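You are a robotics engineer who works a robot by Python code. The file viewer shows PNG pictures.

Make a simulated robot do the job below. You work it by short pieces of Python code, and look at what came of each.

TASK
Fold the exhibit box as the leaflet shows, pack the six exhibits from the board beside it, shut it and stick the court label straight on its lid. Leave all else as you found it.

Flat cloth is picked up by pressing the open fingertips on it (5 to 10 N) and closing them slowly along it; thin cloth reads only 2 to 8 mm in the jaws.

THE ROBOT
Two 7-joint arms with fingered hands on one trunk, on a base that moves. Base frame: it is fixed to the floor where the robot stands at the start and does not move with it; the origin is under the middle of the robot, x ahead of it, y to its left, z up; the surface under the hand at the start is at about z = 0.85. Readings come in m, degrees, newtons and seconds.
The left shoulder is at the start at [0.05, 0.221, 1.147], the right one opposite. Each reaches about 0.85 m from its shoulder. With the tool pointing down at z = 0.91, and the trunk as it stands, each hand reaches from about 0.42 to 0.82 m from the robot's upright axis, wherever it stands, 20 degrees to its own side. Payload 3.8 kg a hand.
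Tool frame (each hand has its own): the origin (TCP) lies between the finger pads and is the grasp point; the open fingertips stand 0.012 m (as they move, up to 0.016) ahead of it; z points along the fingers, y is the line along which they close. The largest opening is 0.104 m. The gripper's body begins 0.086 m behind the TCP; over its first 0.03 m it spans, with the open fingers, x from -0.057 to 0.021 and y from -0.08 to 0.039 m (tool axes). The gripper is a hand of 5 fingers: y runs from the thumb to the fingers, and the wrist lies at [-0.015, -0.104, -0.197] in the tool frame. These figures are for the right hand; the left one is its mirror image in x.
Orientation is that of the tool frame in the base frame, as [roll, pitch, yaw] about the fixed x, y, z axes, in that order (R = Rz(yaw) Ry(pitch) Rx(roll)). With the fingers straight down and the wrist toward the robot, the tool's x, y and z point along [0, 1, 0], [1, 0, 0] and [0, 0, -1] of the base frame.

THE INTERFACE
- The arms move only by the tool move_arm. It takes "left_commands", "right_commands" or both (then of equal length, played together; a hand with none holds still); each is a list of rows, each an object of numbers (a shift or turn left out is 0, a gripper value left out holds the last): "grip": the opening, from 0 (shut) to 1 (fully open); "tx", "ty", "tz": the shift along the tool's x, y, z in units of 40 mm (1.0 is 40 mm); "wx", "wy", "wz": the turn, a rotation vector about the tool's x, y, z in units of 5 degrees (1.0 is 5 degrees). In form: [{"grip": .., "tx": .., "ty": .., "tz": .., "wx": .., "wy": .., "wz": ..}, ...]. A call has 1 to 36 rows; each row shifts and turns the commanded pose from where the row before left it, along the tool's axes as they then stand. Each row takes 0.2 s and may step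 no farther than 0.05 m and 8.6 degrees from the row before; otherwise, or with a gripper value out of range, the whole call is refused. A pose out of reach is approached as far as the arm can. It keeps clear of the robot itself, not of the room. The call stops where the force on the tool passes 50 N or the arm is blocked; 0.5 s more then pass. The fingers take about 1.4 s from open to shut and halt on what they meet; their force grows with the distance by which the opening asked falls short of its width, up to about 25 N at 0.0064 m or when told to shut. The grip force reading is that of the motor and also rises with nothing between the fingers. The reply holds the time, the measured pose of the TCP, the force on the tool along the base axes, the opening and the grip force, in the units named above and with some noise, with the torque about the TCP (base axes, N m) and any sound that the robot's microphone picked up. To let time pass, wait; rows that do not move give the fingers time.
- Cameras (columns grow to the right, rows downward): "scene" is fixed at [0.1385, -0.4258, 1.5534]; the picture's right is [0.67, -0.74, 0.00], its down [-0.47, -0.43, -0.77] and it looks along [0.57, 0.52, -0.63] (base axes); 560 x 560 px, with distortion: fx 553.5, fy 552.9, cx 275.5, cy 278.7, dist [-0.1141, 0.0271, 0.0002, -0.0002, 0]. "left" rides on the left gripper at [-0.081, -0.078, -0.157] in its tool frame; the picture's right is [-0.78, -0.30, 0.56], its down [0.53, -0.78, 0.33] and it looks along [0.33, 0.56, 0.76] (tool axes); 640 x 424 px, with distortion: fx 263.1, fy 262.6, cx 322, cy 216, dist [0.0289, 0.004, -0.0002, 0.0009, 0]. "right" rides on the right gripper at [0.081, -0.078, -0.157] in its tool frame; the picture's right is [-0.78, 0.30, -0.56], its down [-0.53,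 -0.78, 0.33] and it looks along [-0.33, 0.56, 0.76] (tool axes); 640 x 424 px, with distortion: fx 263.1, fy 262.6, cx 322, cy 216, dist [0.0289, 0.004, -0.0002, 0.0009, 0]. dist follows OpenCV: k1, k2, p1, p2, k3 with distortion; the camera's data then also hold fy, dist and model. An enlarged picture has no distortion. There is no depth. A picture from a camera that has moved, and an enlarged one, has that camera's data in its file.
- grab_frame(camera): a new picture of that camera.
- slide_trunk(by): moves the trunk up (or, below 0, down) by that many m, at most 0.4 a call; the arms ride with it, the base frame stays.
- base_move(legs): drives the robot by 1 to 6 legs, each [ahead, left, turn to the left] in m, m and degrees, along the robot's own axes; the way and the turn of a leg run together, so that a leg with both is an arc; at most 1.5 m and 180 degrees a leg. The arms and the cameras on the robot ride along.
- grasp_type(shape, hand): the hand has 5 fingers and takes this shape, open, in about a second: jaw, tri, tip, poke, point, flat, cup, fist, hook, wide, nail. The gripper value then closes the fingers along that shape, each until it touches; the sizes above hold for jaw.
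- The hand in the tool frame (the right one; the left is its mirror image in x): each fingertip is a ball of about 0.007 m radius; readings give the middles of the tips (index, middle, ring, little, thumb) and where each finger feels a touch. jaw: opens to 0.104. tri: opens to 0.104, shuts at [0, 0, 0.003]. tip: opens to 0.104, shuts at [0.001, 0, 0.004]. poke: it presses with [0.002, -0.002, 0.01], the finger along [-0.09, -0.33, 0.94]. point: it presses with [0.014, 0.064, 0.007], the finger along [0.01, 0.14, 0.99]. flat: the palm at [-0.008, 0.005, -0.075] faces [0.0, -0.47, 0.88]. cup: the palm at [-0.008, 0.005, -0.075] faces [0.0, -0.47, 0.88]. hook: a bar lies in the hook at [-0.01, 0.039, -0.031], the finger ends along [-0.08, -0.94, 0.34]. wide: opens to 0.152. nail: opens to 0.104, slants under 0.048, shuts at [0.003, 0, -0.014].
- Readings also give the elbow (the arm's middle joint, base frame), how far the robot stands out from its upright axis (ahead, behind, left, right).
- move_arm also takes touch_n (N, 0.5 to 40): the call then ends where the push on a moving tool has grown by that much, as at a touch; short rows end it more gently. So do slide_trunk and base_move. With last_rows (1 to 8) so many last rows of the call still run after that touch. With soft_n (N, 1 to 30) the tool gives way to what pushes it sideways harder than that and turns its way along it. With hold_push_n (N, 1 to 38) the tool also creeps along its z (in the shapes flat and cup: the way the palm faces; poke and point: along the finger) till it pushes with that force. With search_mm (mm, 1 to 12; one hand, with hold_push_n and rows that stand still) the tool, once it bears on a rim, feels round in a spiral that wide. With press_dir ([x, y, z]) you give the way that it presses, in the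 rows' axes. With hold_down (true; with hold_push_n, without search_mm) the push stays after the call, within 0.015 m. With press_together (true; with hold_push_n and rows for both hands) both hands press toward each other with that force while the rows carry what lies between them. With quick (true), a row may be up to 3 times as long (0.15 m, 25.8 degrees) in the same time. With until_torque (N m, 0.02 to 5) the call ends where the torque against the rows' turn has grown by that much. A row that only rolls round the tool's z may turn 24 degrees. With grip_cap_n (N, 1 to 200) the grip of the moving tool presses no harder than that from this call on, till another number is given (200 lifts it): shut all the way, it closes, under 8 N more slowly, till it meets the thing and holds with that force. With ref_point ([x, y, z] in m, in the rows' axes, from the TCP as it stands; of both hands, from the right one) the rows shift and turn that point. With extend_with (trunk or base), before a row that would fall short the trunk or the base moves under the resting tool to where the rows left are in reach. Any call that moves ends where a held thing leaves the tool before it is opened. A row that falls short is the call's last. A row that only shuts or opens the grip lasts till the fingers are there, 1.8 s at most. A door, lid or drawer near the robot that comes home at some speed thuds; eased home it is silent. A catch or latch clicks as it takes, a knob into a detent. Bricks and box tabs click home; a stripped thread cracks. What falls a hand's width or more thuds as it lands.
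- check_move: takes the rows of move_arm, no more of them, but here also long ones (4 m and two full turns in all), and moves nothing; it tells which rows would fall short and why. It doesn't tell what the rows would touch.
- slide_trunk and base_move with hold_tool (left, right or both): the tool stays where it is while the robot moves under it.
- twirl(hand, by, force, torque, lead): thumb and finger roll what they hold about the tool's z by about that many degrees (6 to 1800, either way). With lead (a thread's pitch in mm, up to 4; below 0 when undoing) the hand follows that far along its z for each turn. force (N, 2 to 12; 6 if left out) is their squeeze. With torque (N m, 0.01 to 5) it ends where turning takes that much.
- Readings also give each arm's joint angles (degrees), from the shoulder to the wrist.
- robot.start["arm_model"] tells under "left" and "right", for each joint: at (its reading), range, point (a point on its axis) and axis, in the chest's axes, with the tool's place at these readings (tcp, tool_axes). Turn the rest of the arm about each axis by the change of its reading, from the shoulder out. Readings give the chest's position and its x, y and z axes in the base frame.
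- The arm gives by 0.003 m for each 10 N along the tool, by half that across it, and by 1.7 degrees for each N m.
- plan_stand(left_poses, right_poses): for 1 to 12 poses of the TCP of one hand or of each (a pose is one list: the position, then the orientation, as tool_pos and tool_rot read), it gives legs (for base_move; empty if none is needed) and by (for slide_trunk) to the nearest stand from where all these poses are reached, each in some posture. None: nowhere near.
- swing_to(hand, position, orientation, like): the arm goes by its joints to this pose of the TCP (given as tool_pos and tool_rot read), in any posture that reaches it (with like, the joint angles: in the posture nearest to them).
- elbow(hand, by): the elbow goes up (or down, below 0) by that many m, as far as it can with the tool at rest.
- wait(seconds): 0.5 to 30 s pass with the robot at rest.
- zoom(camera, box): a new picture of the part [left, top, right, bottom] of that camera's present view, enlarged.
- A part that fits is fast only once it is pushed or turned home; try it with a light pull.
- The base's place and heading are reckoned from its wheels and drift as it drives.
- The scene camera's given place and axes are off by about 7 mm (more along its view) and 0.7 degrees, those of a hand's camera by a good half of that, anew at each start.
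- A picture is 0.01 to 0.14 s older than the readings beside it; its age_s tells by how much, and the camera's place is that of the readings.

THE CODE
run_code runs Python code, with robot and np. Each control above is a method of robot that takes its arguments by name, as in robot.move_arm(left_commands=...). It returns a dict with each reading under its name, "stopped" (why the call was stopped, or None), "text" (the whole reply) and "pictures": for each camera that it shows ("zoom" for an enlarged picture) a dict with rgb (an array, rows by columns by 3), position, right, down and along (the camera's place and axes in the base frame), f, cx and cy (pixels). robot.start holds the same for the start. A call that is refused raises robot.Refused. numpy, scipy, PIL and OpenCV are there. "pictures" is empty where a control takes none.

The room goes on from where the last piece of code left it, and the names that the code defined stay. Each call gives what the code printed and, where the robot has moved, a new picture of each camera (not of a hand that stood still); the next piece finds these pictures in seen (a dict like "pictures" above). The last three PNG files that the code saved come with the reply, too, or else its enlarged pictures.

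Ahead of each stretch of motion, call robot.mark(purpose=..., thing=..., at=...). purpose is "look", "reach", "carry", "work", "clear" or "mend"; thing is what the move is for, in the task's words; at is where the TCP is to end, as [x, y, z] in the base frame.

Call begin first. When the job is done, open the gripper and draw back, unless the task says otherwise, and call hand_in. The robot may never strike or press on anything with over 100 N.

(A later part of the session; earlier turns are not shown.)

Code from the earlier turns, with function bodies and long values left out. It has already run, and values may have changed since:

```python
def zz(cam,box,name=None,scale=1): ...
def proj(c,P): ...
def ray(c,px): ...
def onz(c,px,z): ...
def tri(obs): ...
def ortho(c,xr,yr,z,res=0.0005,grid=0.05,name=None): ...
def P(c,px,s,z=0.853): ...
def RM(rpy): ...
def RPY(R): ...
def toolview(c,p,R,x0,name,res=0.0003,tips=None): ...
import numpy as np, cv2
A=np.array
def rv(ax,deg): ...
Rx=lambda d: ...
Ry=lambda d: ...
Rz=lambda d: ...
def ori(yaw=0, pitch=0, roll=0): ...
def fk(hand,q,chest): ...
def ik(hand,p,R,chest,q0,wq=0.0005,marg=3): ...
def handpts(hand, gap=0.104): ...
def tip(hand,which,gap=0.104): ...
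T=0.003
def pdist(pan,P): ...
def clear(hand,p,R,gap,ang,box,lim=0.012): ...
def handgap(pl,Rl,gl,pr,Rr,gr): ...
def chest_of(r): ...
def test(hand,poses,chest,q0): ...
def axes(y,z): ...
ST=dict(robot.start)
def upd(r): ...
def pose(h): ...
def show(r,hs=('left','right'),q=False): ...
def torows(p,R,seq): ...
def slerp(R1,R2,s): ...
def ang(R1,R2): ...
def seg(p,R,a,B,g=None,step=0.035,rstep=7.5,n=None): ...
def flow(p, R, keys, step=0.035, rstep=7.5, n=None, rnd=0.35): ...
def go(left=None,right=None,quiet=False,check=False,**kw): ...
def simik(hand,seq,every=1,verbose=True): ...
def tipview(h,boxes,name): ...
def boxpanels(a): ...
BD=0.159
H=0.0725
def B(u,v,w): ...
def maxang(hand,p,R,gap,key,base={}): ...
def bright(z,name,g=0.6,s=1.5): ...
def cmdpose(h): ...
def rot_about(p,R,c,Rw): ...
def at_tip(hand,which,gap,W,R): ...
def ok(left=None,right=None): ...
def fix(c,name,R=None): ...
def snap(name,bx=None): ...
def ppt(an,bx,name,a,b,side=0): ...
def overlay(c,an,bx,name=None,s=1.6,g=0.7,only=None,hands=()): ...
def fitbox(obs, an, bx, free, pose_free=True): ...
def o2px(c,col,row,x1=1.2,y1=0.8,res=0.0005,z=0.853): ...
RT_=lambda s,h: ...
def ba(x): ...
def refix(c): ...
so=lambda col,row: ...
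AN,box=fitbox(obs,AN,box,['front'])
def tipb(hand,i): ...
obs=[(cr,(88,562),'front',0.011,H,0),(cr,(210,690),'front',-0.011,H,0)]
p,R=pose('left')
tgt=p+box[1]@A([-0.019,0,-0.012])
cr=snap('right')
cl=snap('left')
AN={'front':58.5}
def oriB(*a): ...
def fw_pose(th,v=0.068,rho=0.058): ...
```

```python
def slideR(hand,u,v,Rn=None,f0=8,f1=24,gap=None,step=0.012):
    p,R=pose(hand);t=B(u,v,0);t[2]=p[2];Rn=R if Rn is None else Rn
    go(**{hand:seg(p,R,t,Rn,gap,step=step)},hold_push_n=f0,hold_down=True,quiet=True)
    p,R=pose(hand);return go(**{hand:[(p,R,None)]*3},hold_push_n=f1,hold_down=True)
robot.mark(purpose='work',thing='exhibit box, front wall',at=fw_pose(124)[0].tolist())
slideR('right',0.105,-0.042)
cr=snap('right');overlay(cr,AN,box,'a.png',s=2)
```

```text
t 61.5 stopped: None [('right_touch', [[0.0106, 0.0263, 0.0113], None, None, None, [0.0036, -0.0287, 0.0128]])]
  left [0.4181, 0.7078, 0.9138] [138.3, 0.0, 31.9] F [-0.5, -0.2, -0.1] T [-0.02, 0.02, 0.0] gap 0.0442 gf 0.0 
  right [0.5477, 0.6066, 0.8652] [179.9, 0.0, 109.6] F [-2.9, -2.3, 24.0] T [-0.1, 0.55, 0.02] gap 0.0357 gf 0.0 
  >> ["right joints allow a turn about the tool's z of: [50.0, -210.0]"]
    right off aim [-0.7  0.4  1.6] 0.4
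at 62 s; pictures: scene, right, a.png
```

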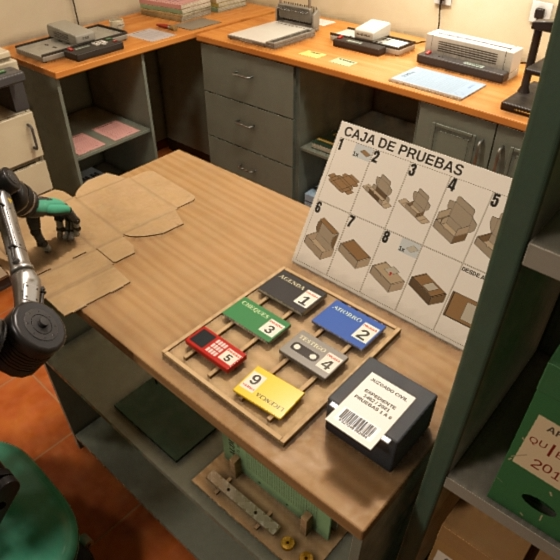

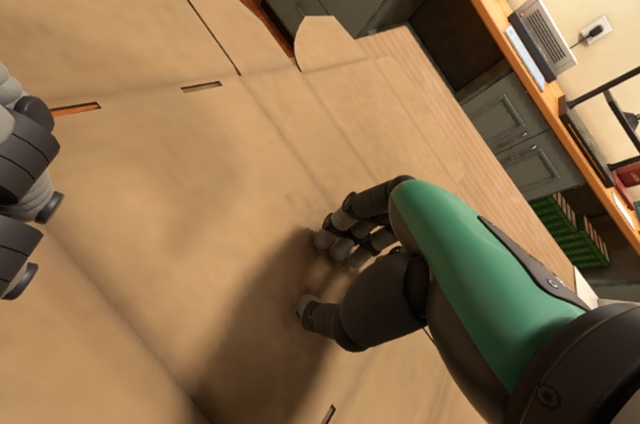

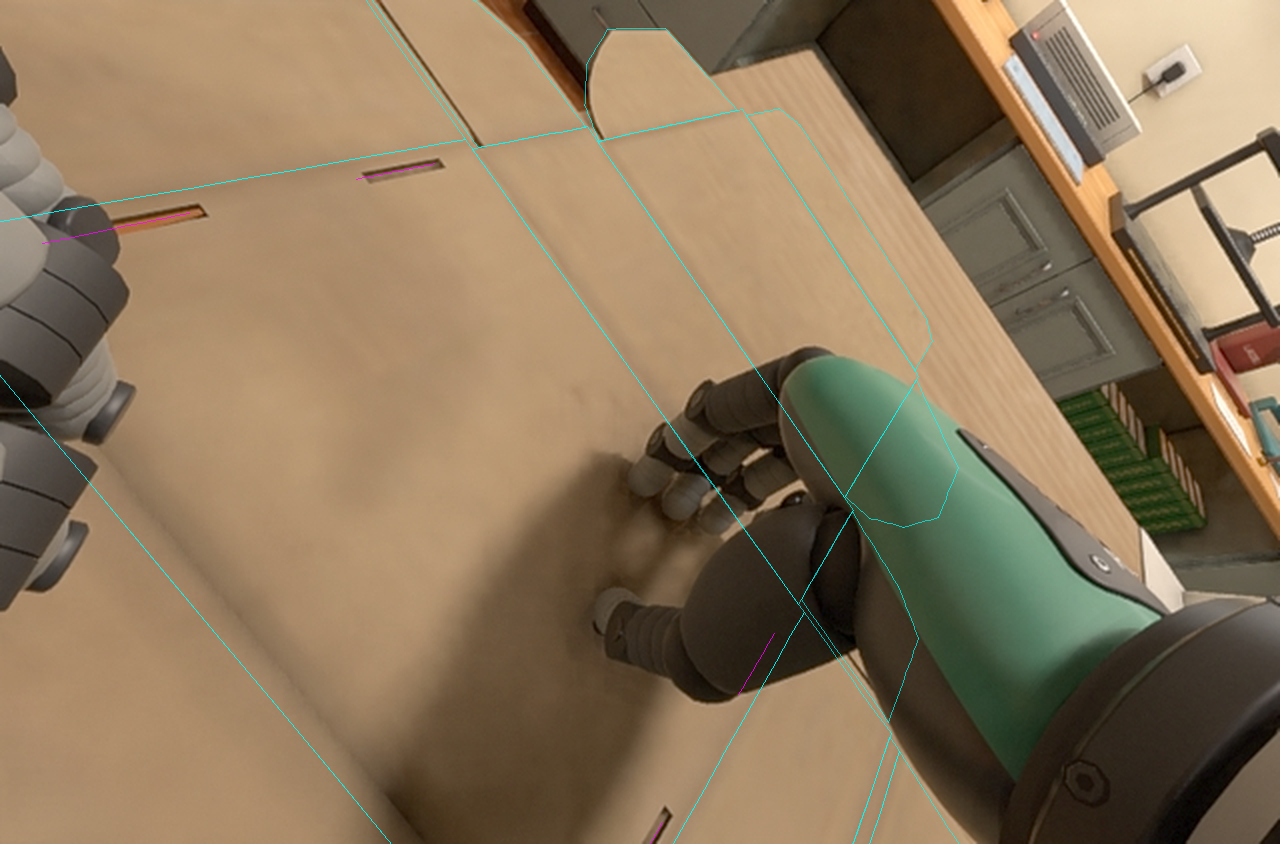

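```python
box=(box[0]+A([0.002,0,0]),box[1])
arc=[fw_pose(t) for t in(60,72,84,96,106,115,122,126)]
pr,Rr=pose('right');print([round(float(handgap(*s,pr,Rr,0.03)),3) for s in arc])
r=go(left=arc+[arc[-1]]*3);print(tipb('left',4))
cr=snap('right');overlay(cr,dict(front=122),box,'a.png',s=2,hands=('left',));cl=snap('left');overlay(cl,dict(front=122),box,'b.png',s=2,hands=('left',))
```

```text
[0.042, 0.037, 0.036, 0.037, 0.04, 0.044, 0.046, 0.048]
t 64.2 stopped: None [('left_touch', [None, None, None, None, [0.0051, -0.0311, 0.0124]]), ('right_touch', [[0.0092, 0.0252, 0.0125], None, None, None, [0.0046, -0.0282, 0.0117]])]
  left [0.4906, 0.7092, 0.9183] [143.8, 0.2, 32.2] F [-5.5, -0.4, 2.3] T [0.02, 0.17, 0.13] gap 0.0301 gf 0.0 
  right [0.548, 0.6066, 0.8651] [179.8, 0.0, 109.6] F [0.2, -1.5, 22.2] T [-0.12, 0.53, 0.04] gap 0.0364 gf 0.0 
  >> ["left joints allow a turn about the tool's z of: [180.0, -10.0]"]
    left off aim [-0.6 -0.2  0.7] 0.3
[0.0227 0.0706 0.0487]
at 65 s; pictures: scene, left, a.png, b.png
```

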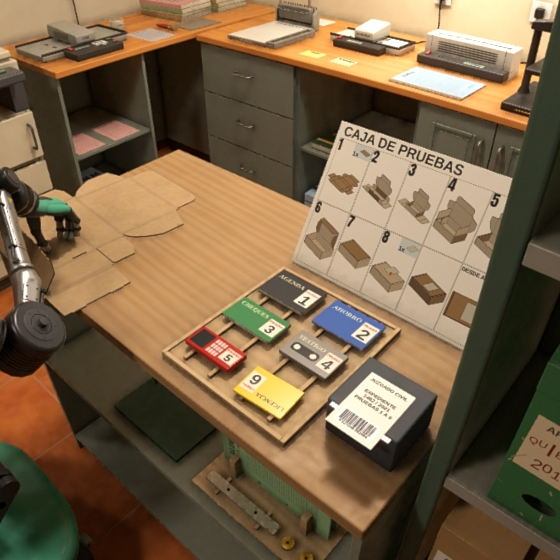

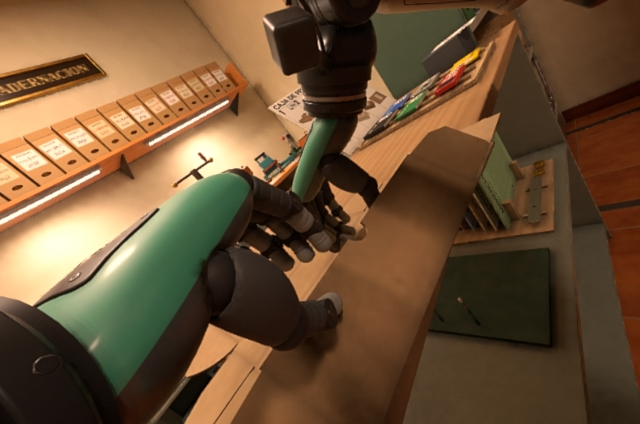

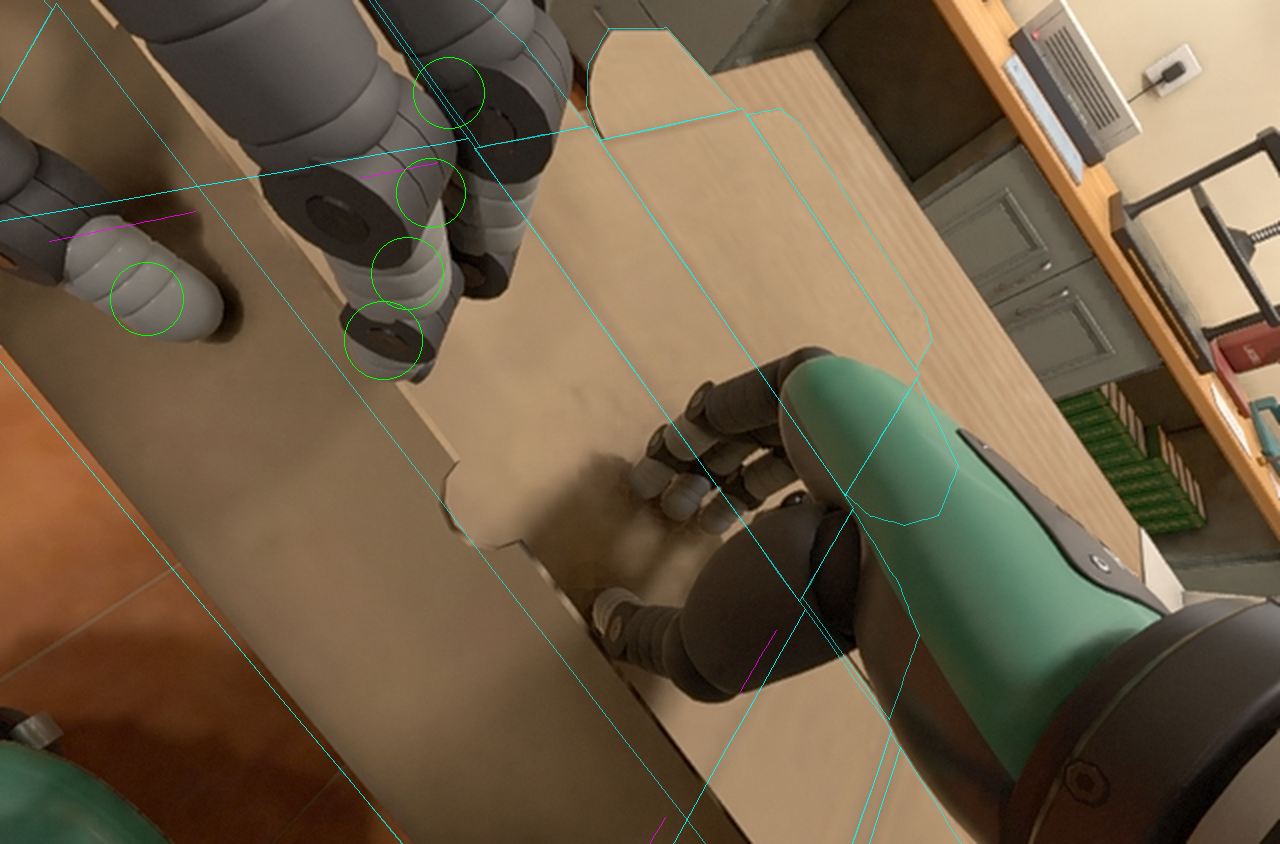

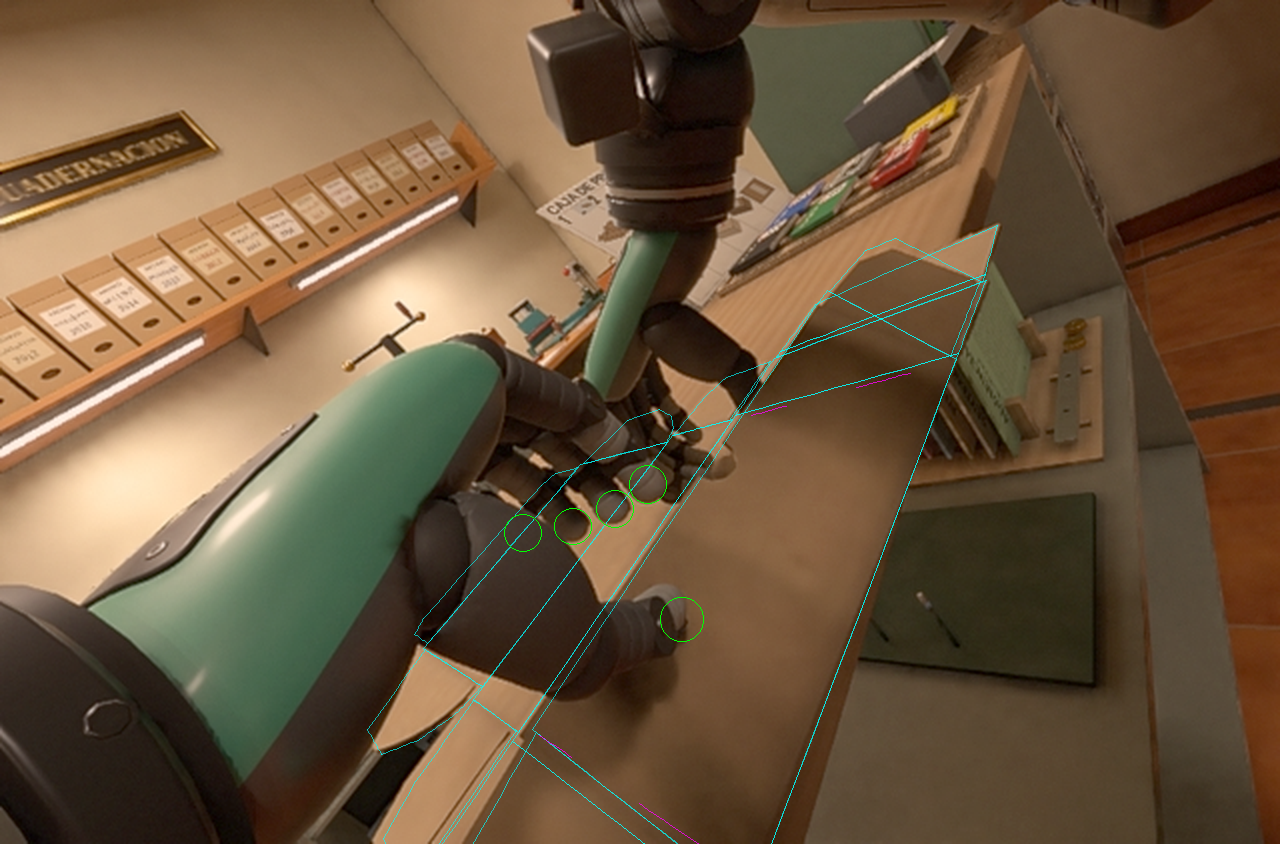

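```python
obs=[(cr,(457,463),'front',0.011,H,-1),(cr,(522,543),'front',-0.011,H,-1)]
AN,_=fitbox(obs,dict(front=128),box,['front'],pose_free=False)
arc=[fw_pose(t) for t in(130,134,134)]
r=go(left=arc);print(tipb('left',4))
cr=snap('right');overlay(cr,dict(front=136),box,'a.png',s=2,hands=('left',))
p,R=cmdpose('left')
back=[fw_pose(t) for t in(122,108,94,80)]
out=back[-1][0]+A([-0.012,0.02,0.0])
robot.mark(purpose='clear',thing='exhibit box, front wall',at=out.tolist())
r=go(left=back+[(out,back[-1][1],0.045)])
cr2=snap('right');overlay(cr2,dict(front=88),box,'b.png',s=2,hands=('left',))
```

```text
pose [ 0.4506  0.6571 -4.2341] {'front': 134.4} res [0.9 0.7]
t 65.7 stopped: None [('left_touch', [None, None, None, None, [0.0068, -0.022, 0.0114]]), ('right_touch', [[0.0081, 0.0249, 0.012], None, None, None, [0.0032, -0.0288, 0.0118]])]
  left [0.4971, 0.7109, 0.9146] [143.9, -0.1, 31.9] F [-3.8, 2.3, 3.4] T [0.11, 0.09, 0.08] gap 0.0283 gf 0.0 
  right [0.548, 0.6073, 0.8649] [179.9, 0.0, 109.6] F [0.6, -1.2, 23.2] T [-0.17, 0.57, 0.04] gap 0.0345 gf 0.1 
  >> ["left joints allow a turn about the tool's z of: [180.0, -10.0]"]
    left off aim [-1.1  2.   1.4] 0.2
[0.0351 0.0698 0.0506]
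t 68.0 stopped: None [('right_touch', [[0.01, 0.0267, 0.0117], None, None, None, [0.004, -0.0297, 0.0124]])]
  left [0.4387, 0.7314, 0.9244] [139.8, -0.1, 31.7] F [0.1, 0.4, 0.2] T [-0.01, -0.02, -0.03] gap 0.0443 gf 0.2 
  right [0.5483, 0.608, 0.8651] [179.6, -0.1, 109.8] F [-0.5, -1.5, 24.5] T [-0.11, 0.49, 0.06] gap 0.0349 gf 0.1 
  >> ["left joints allow a turn about the tool's z of: [180.0, -20.0]"]
    left off aim [ 3.5  1.  -1.3] 0.3
at 68 s; pictures: scene, left, a.png, b.png
```

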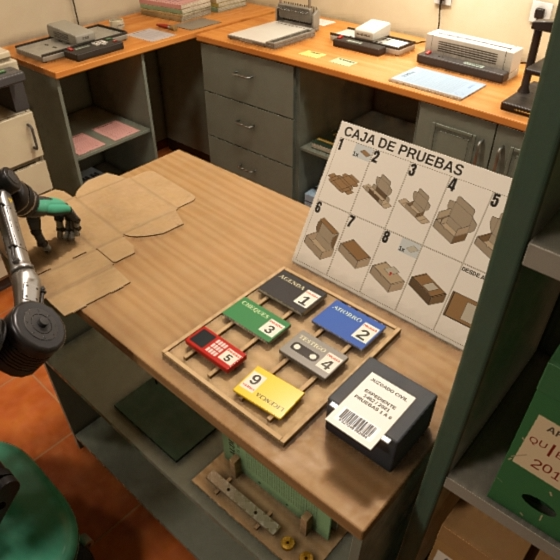

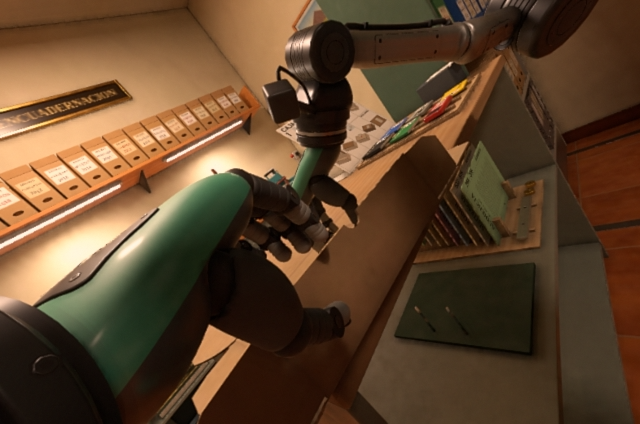

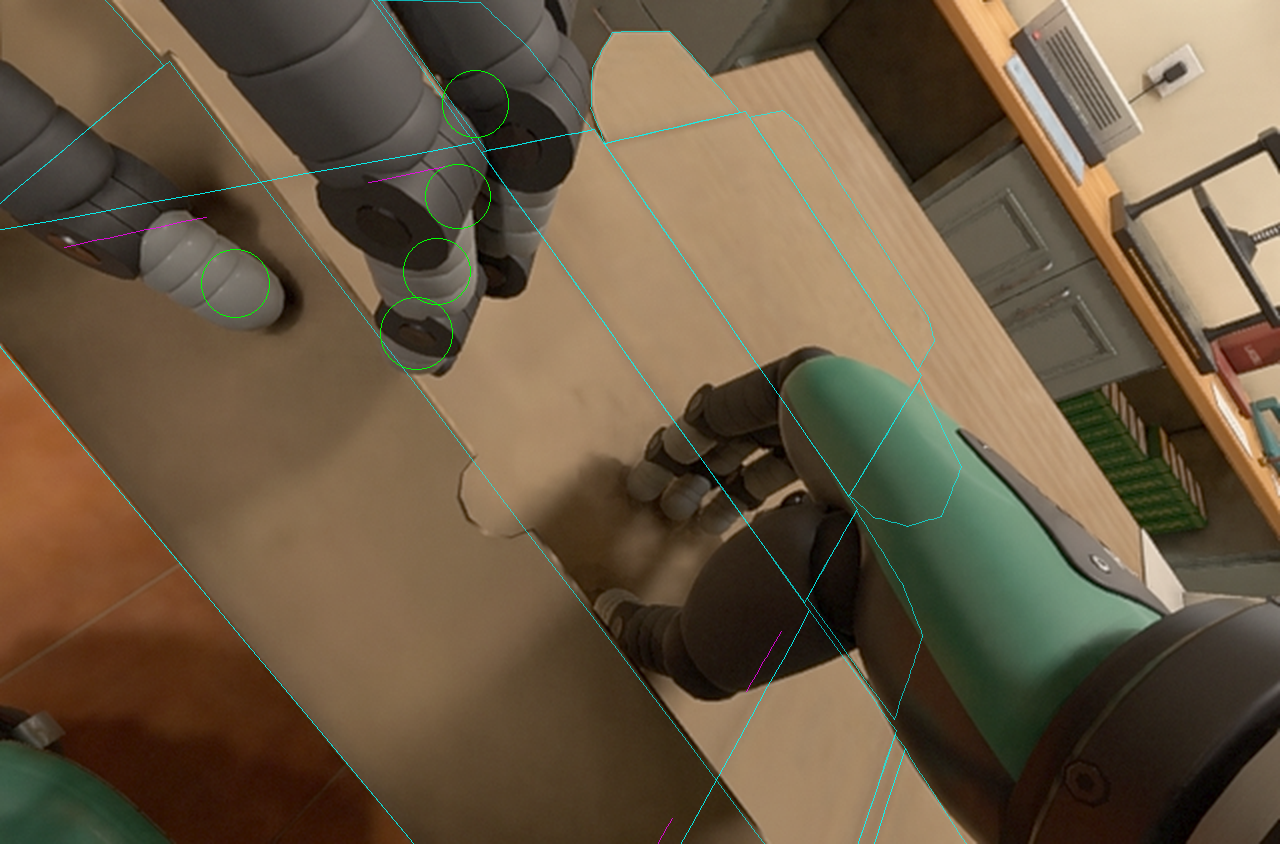

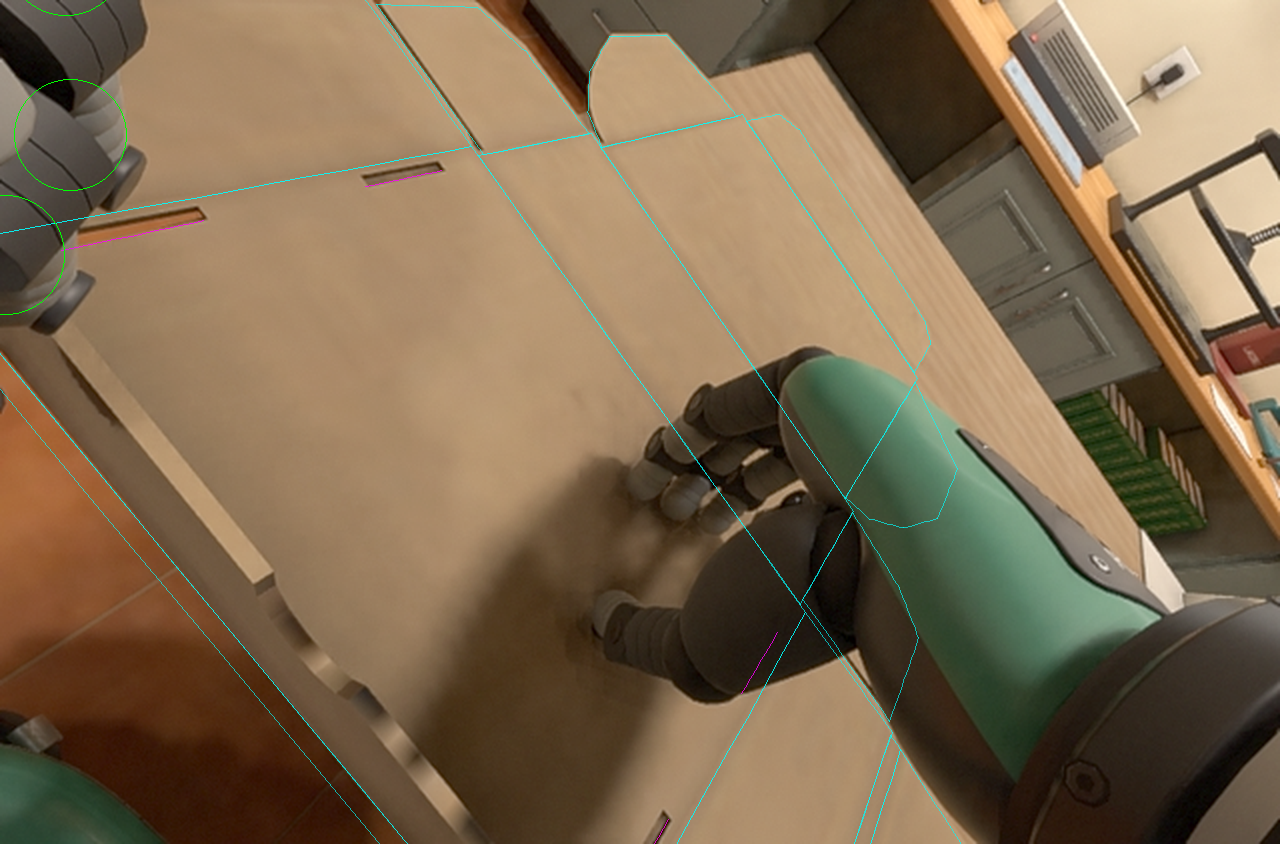

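```python
obs=[(cr,(474,458),'front',0.011,H,-1),(cr,(530,532),'front',-0.011,H,-1)]
fitbox(obs,dict(front=138),box,['front'],pose_free=False)
obs=[(cr2,(264,579),'front',0.011,H,0),(cr2,(357,688),'front',-0.011,H,0),(cr2,(203,212),'base',0.1165,0.054,1),(cr2,(363,181),'base',0.1165,0.105,1),(cr2,(441,166),'base',0.1165,0.137,1),(cr2,(667,814),'base',-0.1165,0.054,1),(cr2,(602,143),'lid',0.112,0,1)]
AN,box=fitbox(obs,dict(front=98),box,['front'])
cl=snap('left');overlay(cl,AN,box,'a.png',s=2)
```

```text
pose [ 0.4506  0.6571 -4.2333] {'front': 138.7} res [2.  1.9]
pose [ 0.4516  0.6596 -4.4332] {'front': 94.7} res [0.2 0.5 0.4 0.6 0.2 0.7 0.3]
at 68 s; pictures: a.png
```

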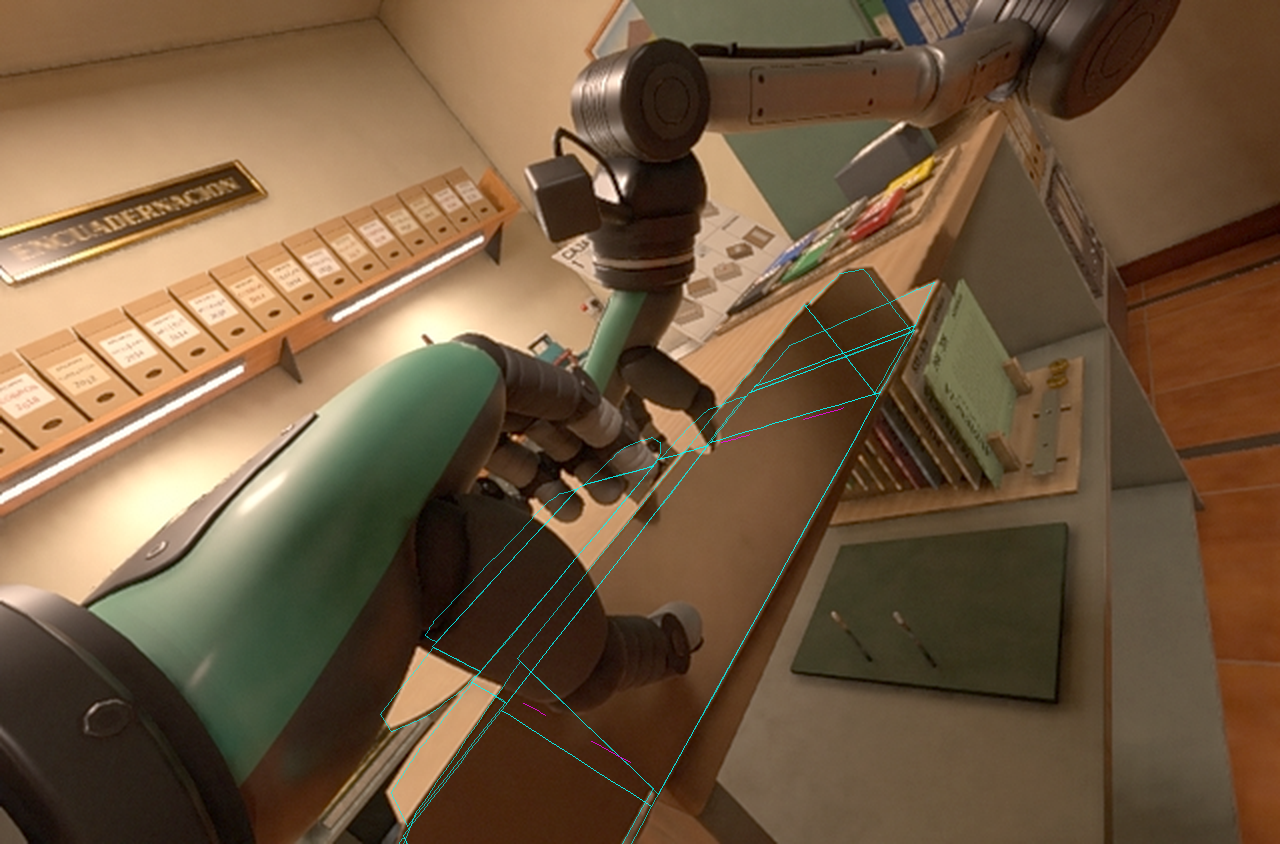

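```python
def bw_pose(th,r,v,rho,delta,psi=5,gap=0.05,off=0.0):
    t=np.radians(th);d=A([np.cos(t),0,np.sin(t)]);n=A([-np.sin(t),0,np.cos(t)])
    ps,de,ro=np.radians([psi,delta,rho])
    Rb=axes([np.cos(ro),0,-np.sin(ro)],[np.sin(ps)*np.cos(de),-np.cos(ps)*np.cos(de),-np.sin(de)])
    c=A([BD,v,T/2])+r*d-(0.0085+off)*n
    pb=c-Rb@tip('left','index',gap)
    lead=max((Rb@(tip('left',k,gap)-tip('left','index',gap)))@n for k in('index','middle','ring'))
    pb=pb-lead*n
    return B(*pb),box[1]@Rb,gap
BWK=[(0,0.15,0.148,50,10),(6,0.15,0.147,50,10),(13,0.147,0.143,50,11),(20,0.138,0.13,50,12),(27,0.12,0.114,49,13),(34,0.10,0.105,47,15),(42,0.082,0.102,44,17),(52,0.072,0.102,38,20),(63,0.069,0.102,31,22),(75,0.068,0.102,24,24),(87,0.068,0.102,17,26),(99,0.068,0.102,10,28),(110,0.068,0.102,3,30),(119,0.068,0.102,-3,30),(125,0.068,0.102,-7,30)]
arcb=[bw_pose(*k) for k in BWK]
pre=bw_pose(0,0.15,0.205,50,10,off=0.008);pre2=bw_pose(0,0.15,0.150,50,10,off=0.008)
p,R=pose('left')
appb=flow(p,R,[(p+A([-0.005,0.06,0.05]),slerp(R,pre[1],0.15),0.05),(B(0.17,0.27,0.09),slerp(R,pre[1],0.75),0.05),(pre[0]+A([0,0.01,0.005]),pre[1],0.05),pre2],step=0.035,rstep=8)
Rr=oriB(3,4);pr=B(0.054,-0.025,0.0145)
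print(maxang('right',pr,Rr,0.01,'front'),maxang('right',pr,Rr,0.01,'back'))
for s in appb:print(clear('left',*s,AN,box,0.008),end='')
print()
for k,s in zip(BWK,arcb):print(k[0],clear('left',*s,{**AN,'back':k[0]},box,0.004),round(float(handgap(*s,pr,Rr,0.01)),3))
print(len(appb),ok(left=appb+arcb[:36-len(appb)]));simik('left',appb+arcb,3);
```

```text
93 126
{}{}{}{}{}{}{}{}{}{}{}{}{}{}{}{}{}{'dustL': (7, (-6, 32, 4))}{'dustL': (5, (-6, 36, -21)), 'table': (7, (-6, 32, 4))}
0 {'dustL': (-3, (-6, 36, -21))} 0.221
6 {'dustL': (-3, (-7, 37, -26))} 0.22
13 {'dustL': (-4, (-7, 37, -26))} 0.214
20 {'dustL': (-7, (-7, 38, -41))} 0.197
27 {'backearL': (2, (45, 31, -68)), 'lid': (0, (-6, 32, 4)), 'dustL': (-10, (-7, 37, -46))} 0.169
34 {'back': (3, (28, 34, -13)), 'backearL': (-10, (45, 34, -64)), 'lid': (-1, (-6, 33, -3)), 'dustL': (-10, (-7, 37, -46))} 0.144
42 {'back': (-2, (11, 35, -15)), 'backearL': (-10, (29, 37, -50)), 'lid': (-2, (-6, 34, -9)), 'dustL': (-7, (-7, 38, -41))} 0.124
52 {'back': (-2, (11, 35, -15)), 'backearL': (-10, (11, 38, -46)), 'lid': (-1, (-6, 34, -9)), 'dustL': (-4, (-7, 37, -26))} 0.112
63 {'back': (-1, (28, 33, -6)), 'backearL': (-10, (29, 37, -50)), 'lid': (1, (-6, 34, -9)), 'dustL': (-1, (-7, 37, -46))} 0.105
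75 {'back': (0, (28, 33, -6)), 'backearL': (-10, (29, 35, -55)), 'dustL': (-1, (-8, 34, -56))} 0.101
87 {'back': (0, (28, 32, 0)), 'backearL': (-10, (45, 34, -64)), 'dustL': (0, (-8, 30, -65))} 0.098
99 {'back': (0, (28, 32, 0)), 'backearL': (-9, (45, 31, -68)), 'dustL': (-2, (-7, 13, -88))} 0.098
110 {'back': (0, (28, 32, 0)), 'backearL': (-4, (43, 32, -15)), 'dustL': (-4, (-6, 4, -94))} 0.1
119 {'back': (0, (28, 32, 0)), 'backearL': (-3, (43, 32, -15)), 'dustL': (-2, (-6, -6, -99))} 0.102
125 {'back': (0, (28, 32, 0)), 'backearL': (-3, (43, 32, -15)), 'dustL': (-3, (0, -28, -75))} 0.105
19 True
0 [-29.  40.  30. 137. 109. -52. -51.] err 0.000 0.0 [0.02 0.99 0.96]
3 [-20.  41.  34. 128. 107. -61. -23.] err 0.000 0.0 [0.06 1.   0.95]
6 [ -6.  49.  24. 112. 105. -63.  -3.] err 0.000 0.0 [0.11 1.02 0.96]
9 [ 13.  53.  10.  93. 103. -68.  15.] err 0.000 0.0 [0.18 1.02 0.98]
12 [ 36.  49.  -6.  71.  99. -74.  29.] err 0.000 0.0 [0.25 1.01 0.99]
15 [ 55.  36. -19.  44.  91. -75.  40.] err 0.000 0.0 [0.33 0.95 1.01]
18 [ 55.  29. -23.  45.  88. -69.  51.] err 0.000 0.0 [0.34 0.92 0.99]
21 [ 54.  33. -25.  56.  89. -70.  60.] err 0.000 0.0 [0.33 0.94 1.  ]
24 [ 42.  44. -25.  86.  86. -64.  74.] err 0.000 0.0 [0.27 0.98 0.98]
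27 [ 26.  52. -18. 102.  84. -52.  63.] err 0.000 0.0 [0.22 1.01 0.98]
30 [ 11.  51.  -6. 110.  89. -46.  37.] err 0.000 0.0 [0.17 1.01 0.97]
33 [  3.  43.   4. 111.  96. -49.  11.] err 0.000 0.0 [0.14 0.99 0.93]
at 68 s; pictures: scene
```

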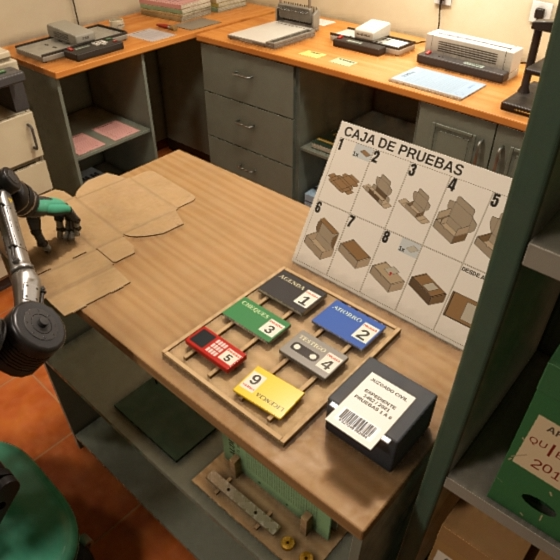

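```python
def lead_of(hand,p,R,gap,an,names,sel=None):
    # how far (mm) the pushing fingers stand through each panel's plane toward its inner face
    C=handpts(hand,gap);C=C[sel(C)] if sel else C
    Pb=((C[:,:3]@R.T+p)-box[0])@box[1];pans=boxpanels(an);fl=boxpanels({});out={}
    for k in names:
        o,ex,ey,poly=pans[k];n=np.cross(ex,ey)*np.sign(np.cross(fl[k][1],fl[k][2])[2])
        z=(Pb-o)@n;inpl=pdist(pans[k],Pb-np.outer(z,n));m=inpl<C[:,3]
        if m.any():
            e=z[m]+np.sqrt(C[m,3]**2-inpl[m]**2)+T/2;out[k]=(round(e.max()*1000),tuple(np.round(C[m][e.argmax(),:3]*1000).astype(int).tolist()))
    return out
fing=lambda C:(C[:,1]>0.005)
G=0.032
BWK=[(0,0.15,0.148,50,8,3),(6,0.15,0.147,50,8,3),(13,0.147,0.143,50,7,2),(20,0.138,0.13,50,6,0),(27,0.12,0.114,49,5,-2),(34,0.10,0.106,45,5,-4),(42,0.08,0.104,38,6,-5),(52,0.068,0.104,28,8,-5),(63,0.065,0.104,17,12,-4),(75,0.065,0.104,5,17,-2),(87,0.065,0.104,-6,22,0),(99,0.065,0.104,-16,27,3),(110,0.065,0.104,-25,30,5),(119,0.065,0.104,-32,32,7),(125,0.065,0.104,-37,33,8)]
arcb=[bw_pose(*k,gap=G) for k in BWK]
for k,s in zip(BWK,arcb):
    an={**AN,'back':k[0]};c=clear('left',*s,an,box,0.008)
    print(k[0],lead_of('left',*s,an,['back','lid','dustL','backearL'],fing),{a:b for a,b in c.items() if a not in('back','lid','dustL','backearL')},round(float(handgap(*s,pr,Rr,0.01)),3))
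pre=bw_pose(0,0.15,0.205,50,8,3,gap=0.05,off=0.008);pre2=bw_pose(0,0.15,0.150,50,8,3,gap=0.04,off=0.008)
appb=flow(p,R,[(p+A([-0.005,0.06,0.05]),slerp(R,pre[1],0.15),0.05),(B(0.17,0.27,0.09),slerp(R,pre[1],0.75),0.05),(pre[0]+A([0,0.01,0.005]),pre[1],0.05),pre2],step=0.035,rstep=8)
for s in appb:print(clear('left',*s,AN,box,0.008),end='')
print(len(appb),ok(left=appb+arcb[:36-len(appb)]));simik('left',appb+arcb,3);
```

```text
0 {'dustL': (1, (-6, 28, -16))} {'table': (5, (-6, 23, 4))} 0.234
6 {'dustL': (1, (-6, 28, -16))} {'table': (6, (11, 23, 4))} 0.232
13 {'dustL': (0, (-6, 28, -16))} {} 0.226
20 {'dustL': (0, (-6, 23, 4))} {} 0.21
27 {'lid': (0, (-6, 23, 4)), 'dustL': (0, (-6, 23, 4)), 'backearL': (-12, (43, 23, -14))} {} 0.185
34 {'back': (-6, (28, 23, 0)), 'lid': (0, (-6, 23, 4)), 'dustL': (-1, (-6, 25, -3)), 'backearL': (12, (38, 5, -93))} {} 0.162
42 {'back': (-3, (11, 23, 4)), 'lid': (0, (-6, 23, 4)), 'dustL': (-1, (-6, 25, -3)), 'backearL': (16, (38, 5, -93))} {'table': (5, (43, 23, -14))} 0.143
52 {'back': (0, (-6, 23, 4)), 'lid': (-2, (-6, 25, -3)), 'dustL': (-2, (-6, 25, -3)), 'backearL': (20, (16, 8, -91))} {'table': (3, (43, 23, -14))} 0.131
63 {'back': (0, (-6, 23, 4)), 'lid': (-4, (-6, 25, -3)), 'dustL': (-5, (-6, 26, -9)), 'backearL': (20, (16, 8, -91))} {'table': (8, (43, 23, -14))} 0.124
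75 {'back': (0, (-6, 23, 4)), 'lid': (-3, (-6, 25, -3)), 'dustL': (-3, (-6, 26, -9)), 'backearL': (14, (16, 8, -91))} {} 0.119
87 {'back': (0, (-6, 23, 4)), 'lid': (-3, (-6, 25, -3)), 'dustL': (-3, (-6, 26, -9)), 'backearL': (9, (39, 10, -90))} {} 0.116
99 {'back': (0, (-6, 23, 4)), 'lid': (-3, (-6, 25, -3)), 'dustL': (-3, (-6, 26, -9)), 'backearL': (0, (41, 18, -85))} {} 0.115
110 {'back': (0, (-6, 23, 4)), 'lid': (-3, (-6, 25, -3)), 'dustL': (-4, (-6, 26, -9)), 'backearL': (-3, (28, 23, 0))} {} 0.115
119 {'back': (0, (-6, 23, 4)), 'lid': (-3, (-6, 25, -3)), 'dustL': (-4, (-6, 26, -9)), 'backearL': (-2, (28, 23, 0))} {} 0.115
125 {'back': (0, (-6, 23, 4)), 'lid': (-4, (-6, 25, -3)), 'dustL': (-5, (-6, 26, -9)), 'backearL': (-2, (28, 23, 0))} {} 0.112
{}{}{}{}{}{}{}{}{}{}{}{}{}{}{}{}{}{'dustL': (6, (-6, 27, 4))}{'dustL': (7, (-6, 31, -16)), 'table': (7, (-6, 27, 4))}19 True
0 [-29.  40.  30. 137. 109. -52. -51.] err 0.000 0.0 [0.02 0.99 0.96]
3 [-19.  42.  34. 128. 108. -62. -24.] err 0.000 0.0 [0.06 1.   0.95]
6 [ -5.  49.  23. 111. 106. -64.  -4.] err 0.000 0.0 [0.12 1.02 0.97]
9 [ 15.  53.   8.  91. 105. -70.  13.] err 0.000 0.0 [0.18 1.02 0.98]
12 [ 38.  48.  -8.  68. 100. -77.  27.] err 0.000 0.0 [0.26 1.   0.99]
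15 [ 59.  34. -20.  36.  92. -78.  35.] err 0.000 0.0 [0.34 0.94 1.02]
18 [ 60.  26. -23.  34.  90. -72.  44.] err 0.000 0.0 [0.36 0.91 1.01]
21 [ 59.  29. -24.  42.  91. -74.  51.] err 0.000 0.0 [0.35 0.92 1.01]
24 [ 46.  36. -22.  67.  98. -73.  55.] err 0.000 0.0 [0.3  0.95 0.97]
27 [ 25.  37.  -7.  86.  99. -64.  29.] err 0.000 0.0 [0.23 0.96 0.93]
30 [ 13.  32.   5.  98.  99. -60.  -4.] err 0.000 0.0 [0.18 0.95 0.91]
33 [  8.  28.  10. 100. 102. -63. -27.] err 0.000 0.0 [0.16 0.93 0.89]
at 68 s; pictures: scene
```

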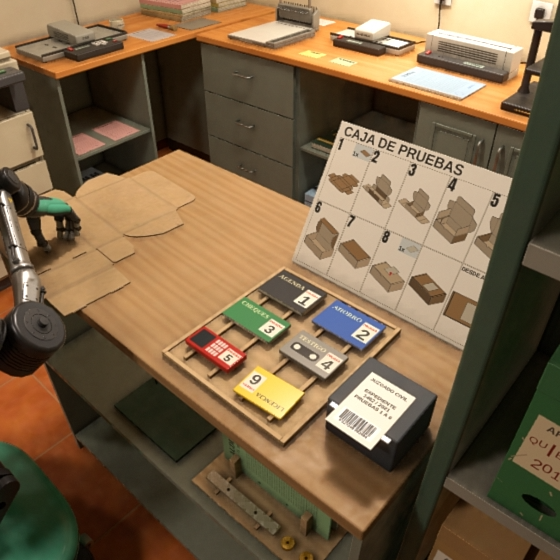

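```python
def bw_pose(th,r,v,tau,kap,lam=0,gap=0.03,off=0.0):
    t=np.radians(th);d=A([np.cos(t),0,np.sin(t)]);n=A([-np.sin(t),0,np.cos(t)])
    ta,la=np.radians([tau,lam]);z=(A([0,-1,0])*np.cos(ta)-d*np.sin(ta))*np.cos(la)+n*np.sin(la)
    Rb=axes(-n*np.cos(np.radians(kap))+d*np.sin(np.radians(kap)),z)
    c=A([BD,v,T/2])+r*d-(0.0085+off)*n
    return B(*(c-Rb@tip('left','index',gap))),box[1]@Rb,gap
BWK=[(0,0.15,0.148,-4,40,-8),(6,0.15,0.147,-3,34,-7),(13,0.147,0.143,0,28,-5),(20,0.138,0.131,4,22,-2),(27,0.121,0.119,10,16,0),(34,0.102,0.113,16,12,2),(42,0.083,0.111,21,10,2),(52,0.068,0.110,24,10,2),(63,0.064,0.109,26,10,2),(75,0.064,0.108,27,10,2),(87,0.064,0.108,28,10,2),(99,0.064,0.108,29,10,2),(110,0.064,0.108,30,9,2),(119,0.064,0.108,30,8,1),(125,0.064,0.108,30,8,0)]
arcb=[bw_pose(*k) for k in BWK]
for k,s in zip(BWK,arcb):
    an={**AN,'back':k[0]};c=clear('left',*s,an,box,0.008)
    print(k[0],lead_of('left',*s,an,['back','lid','dustL','backearL'],fing),{a:b for a,b in c.items() if a not in('back','lid','dustL','backearL')},round(float(handgap(*s,pr,Rr,0.01)),3))
pre=bw_pose(0,0.15,0.205,-4,40,-8,gap=0.05,off=0.008);pre2=bw_pose(0,0.15,0.150,-4,40,-8,gap=0.035,off=0.008)
appb=flow(p,R,[(p+A([-0.005,0.06,0.05]),slerp(R,pre[1],0.15),0.05),(B(0.17,0.27,0.09),slerp(R,pre[1],0.75),0.05),(pre[0]+A([0,0.01,0.005]),pre[1],0.05),pre2],step=0.035,rstep=8)
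for s in appb:print(clear('left',*s,AN,box,0.008),end='')
print(max(ang(arcb[i][1],arcb[i+1][1]) for i in range(len(arcb)-1)))
print(len(appb),ok(left=appb+arcb[:36-len(appb)]));simik('left',appb+arcb,3);
```

```text
0 {'dustL': (1, (-6, 27, -16))} {'table': (5, (-6, 22, 4))} 0.235
6 {'dustL': (0, (-6, 27, -16))} {'table': (5, (11, 22, 4))} 0.234
13 {'dustL': (0, (-6, 22, 4))} {} 0.228
20 {'dustL': (0, (-6, 22, 4))} {} 0.213
27 {'lid': (-7, (-6, 22, 4)), 'dustL': (0, (-6, 22, 4))} {} 0.192
34 {'back': (-9, (28, 22, 0)), 'lid': (0, (-6, 22, 4)), 'dustL': (0, (-6, 22, 4)), 'backearL': (-7, (28, 22, 0))} {} 0.173
42 {'back': (-3, (11, 22, 4)), 'lid': (0, (-6, 22, 4)), 'dustL': (0, (-6, 22, 4)), 'backearL': (-4, (11, 24, -2))} {} 0.156
52 {'back': (0, (-6, 22, 4)), 'lid': (-2, (-6, 22, 4)), 'dustL': (-2, (-6, 24, -3)), 'backearL': (-3, (-6, 25, -9))} {} 0.142
63 {'back': (0, (-6, 22, 4)), 'lid': (-4, (-6, 24, -3)), 'dustL': (-5, (-6, 25, -9)), 'backearL': (-2, (-6, 25, -9))} {} 0.134
75 {'back': (0, (-6, 22, 4)), 'lid': (-4, (-6, 24, -3)), 'dustL': (-5, (-6, 25, -9)), 'backearL': (-3, (-6, 25, -9))} {} 0.128
87 {'back': (0, (-6, 22, 4)), 'lid': (-4, (-6, 24, -3)), 'dustL': (-4, (-6, 25, -9)), 'backearL': (-3, (-6, 25, -9))} {} 0.123
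99 {'back': (0, (-6, 22, 4)), 'lid': (-4, (-6, 24, -3)), 'dustL': (-4, (-6, 25, -9)), 'backearL': (-3, (-6, 25, -9))} {} 0.121
110 {'back': (0, (-6, 22, 4)), 'lid': (-3, (-6, 24, -3)), 'dustL': (-4, (-6, 25, -9)), 'backearL': (-3, (-6, 25, -9))} {} 0.119
119 {'back': (0, (-6, 22, 4)), 'lid': (-3, (-6, 24, -3)), 'dustL': (-4, (-6, 25, -9)), 'backearL': (-2, (-6, 25, -9))} {} 0.118
125 {'back': (0, (-6, 22, 4)), 'lid': (-3, (-6, 24, -3)), 'dustL': (-4, (-6, 25, -9)), 'backearL': (-2, (-6, 25, -9))} {'innerL': (6, (15, -90, -181))} 0.116
{}{}{}{}{}{}{}{}{}{}{}{}{}{}{}{}{}{'dustL': (5, (-6, 25, 4))}{'dustL': (7, (-6, 29, -16)), 'table': (7, (-6, 25, 4))}11.97383331772905
19 True
0 [-29.  40.  30. 137. 109. -52. -51.] err 0.000 0.0 [0.02 0.99 0.96]
3 [-19.  42.  34. 128. 108. -62. -24.] err 0.000 0.0 [0.06 1.   0.95]
6 [ -5.  49.  24. 111. 106. -64.  -3.] err 0.000 0.0 [0.12 1.02 0.96]
9 [ 15.  52.   9.  92. 105. -69.  14.] err 0.000 0.0 [0.18 1.02 0.98]
12 [ 37.  48.  -7.  69. 100. -76.  28.] err 0.000 0.0 [0.25 1.   0.99]
15 [ 58.  35. -19.  39.  92. -77.  37.] err 0.000 0.0 [0.34 0.95 1.01]
18 [ 59.  26. -22.  35.  89. -71.  45.] err 0.000 0.0 [0.36 0.91 1.  ]
21 [ 61.  27. -22.  38.  92. -76.  46.] err 0.000 0.0 [0.36 0.91 1.01]
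24 [ 59.  32. -28.  49.  99. -84.  42.] err 0.000 0.0 [0.34 0.93 1.01]
27 [ 38.  43. -19.  79. 100. -71.  26.] err 0.000 0.0 [0.27 0.98 0.97]
30 [ 14.  35.   3.  96. 101. -59.  -8.] err 0.000 0.0 [0.18 0.96 0.91]
33 [  5.  19.  14.  98. 109. -62. -43.] err 0.000 0.0 [0.14 0.89 0.87]
at 68 s; pictures: scene
```

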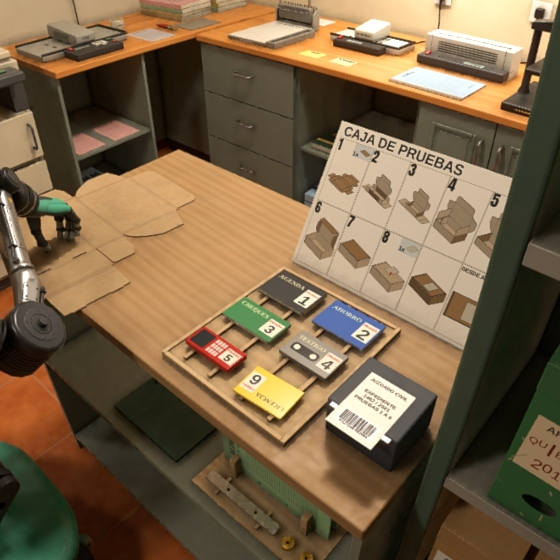

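```python
def dens(p,R,seq,step=0.045,rstep=8.2):
    out=[]
    for a,Bm,g in seq:
        out+=seg(p,R,a,Bm,g,step=step,rstep=rstep);p,R=A(a),Bm
    return out
robot.mark(purpose='reach',thing='exhibit box, back wall',at=pre2[0].tolist())
r=go(left=appb)
robot.mark(purpose='work',thing='exhibit box, back wall',at=B(0.054,-0.025,0.0145).tolist())
slideR('right',0.055,-0.025,oriB(3,4),gap=0.012)
cr=snap('right');overlay(cr,AN,box,'a.png',s=2,hands=('left',));cl=snap('left');overlay(cl,AN,box,'b.png',s=2,hands=('left','right'))
```

```text
t 73.9 stopped: None [('right_touch', [[0.0109, 0.0251, 0.0122], [-0.0075, 0.0231, 0.0119], None, None, [0.0045, -0.0284, 0.0122]])]
  left [0.7463, 0.7886, 0.8503] [-100.2, 40.3, 173.4] F [-0.1, -0.2, 0.0] T [-0.02, -0.02, 0.0] gap 0.0346 gf 0.1 
  right [0.5481, 0.6081, 0.8649] [179.7, -0.1, 109.8] F [-1.4, -0.6, 23.0] T [-0.06, 0.45, 0.06] gap 0.0367 gf 0.0 
  >> ["left joints allow a turn about the tool's z of: [50.0, -20.0]"]
    left off aim [-4.3  1.8  0.1] 0.6
t 76.4 stopped: None [('right_touch', [[0.0101, 0.0118, 0.0123], [-0.0072, 0.0112, 0.0119], None, None, [0.0042, -0.0097, 0.0093]])]
  left [0.7476, 0.7884, 0.851] [-100.2, 40.3, 173.4] F [-0.5, 0.4, 0.7] T [0.02, -0.02, 0.03] gap 0.0346 gf 0.0 
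  right [0.5231, 0.6212, 0.8637] [176.9, 0.1, 96.7] F [0.2, -1.0, 25.1] T [0.08, 0.15, -0.02] gap 0.0125 gf 0.1 
  >> ["right joints allow a turn about the tool's z of: [30.0, -230.0]"]
    right off aim [0.6 0.5 1. ] 0.6
at 76 s; pictures: scene, right, left, a.png, b.png
```

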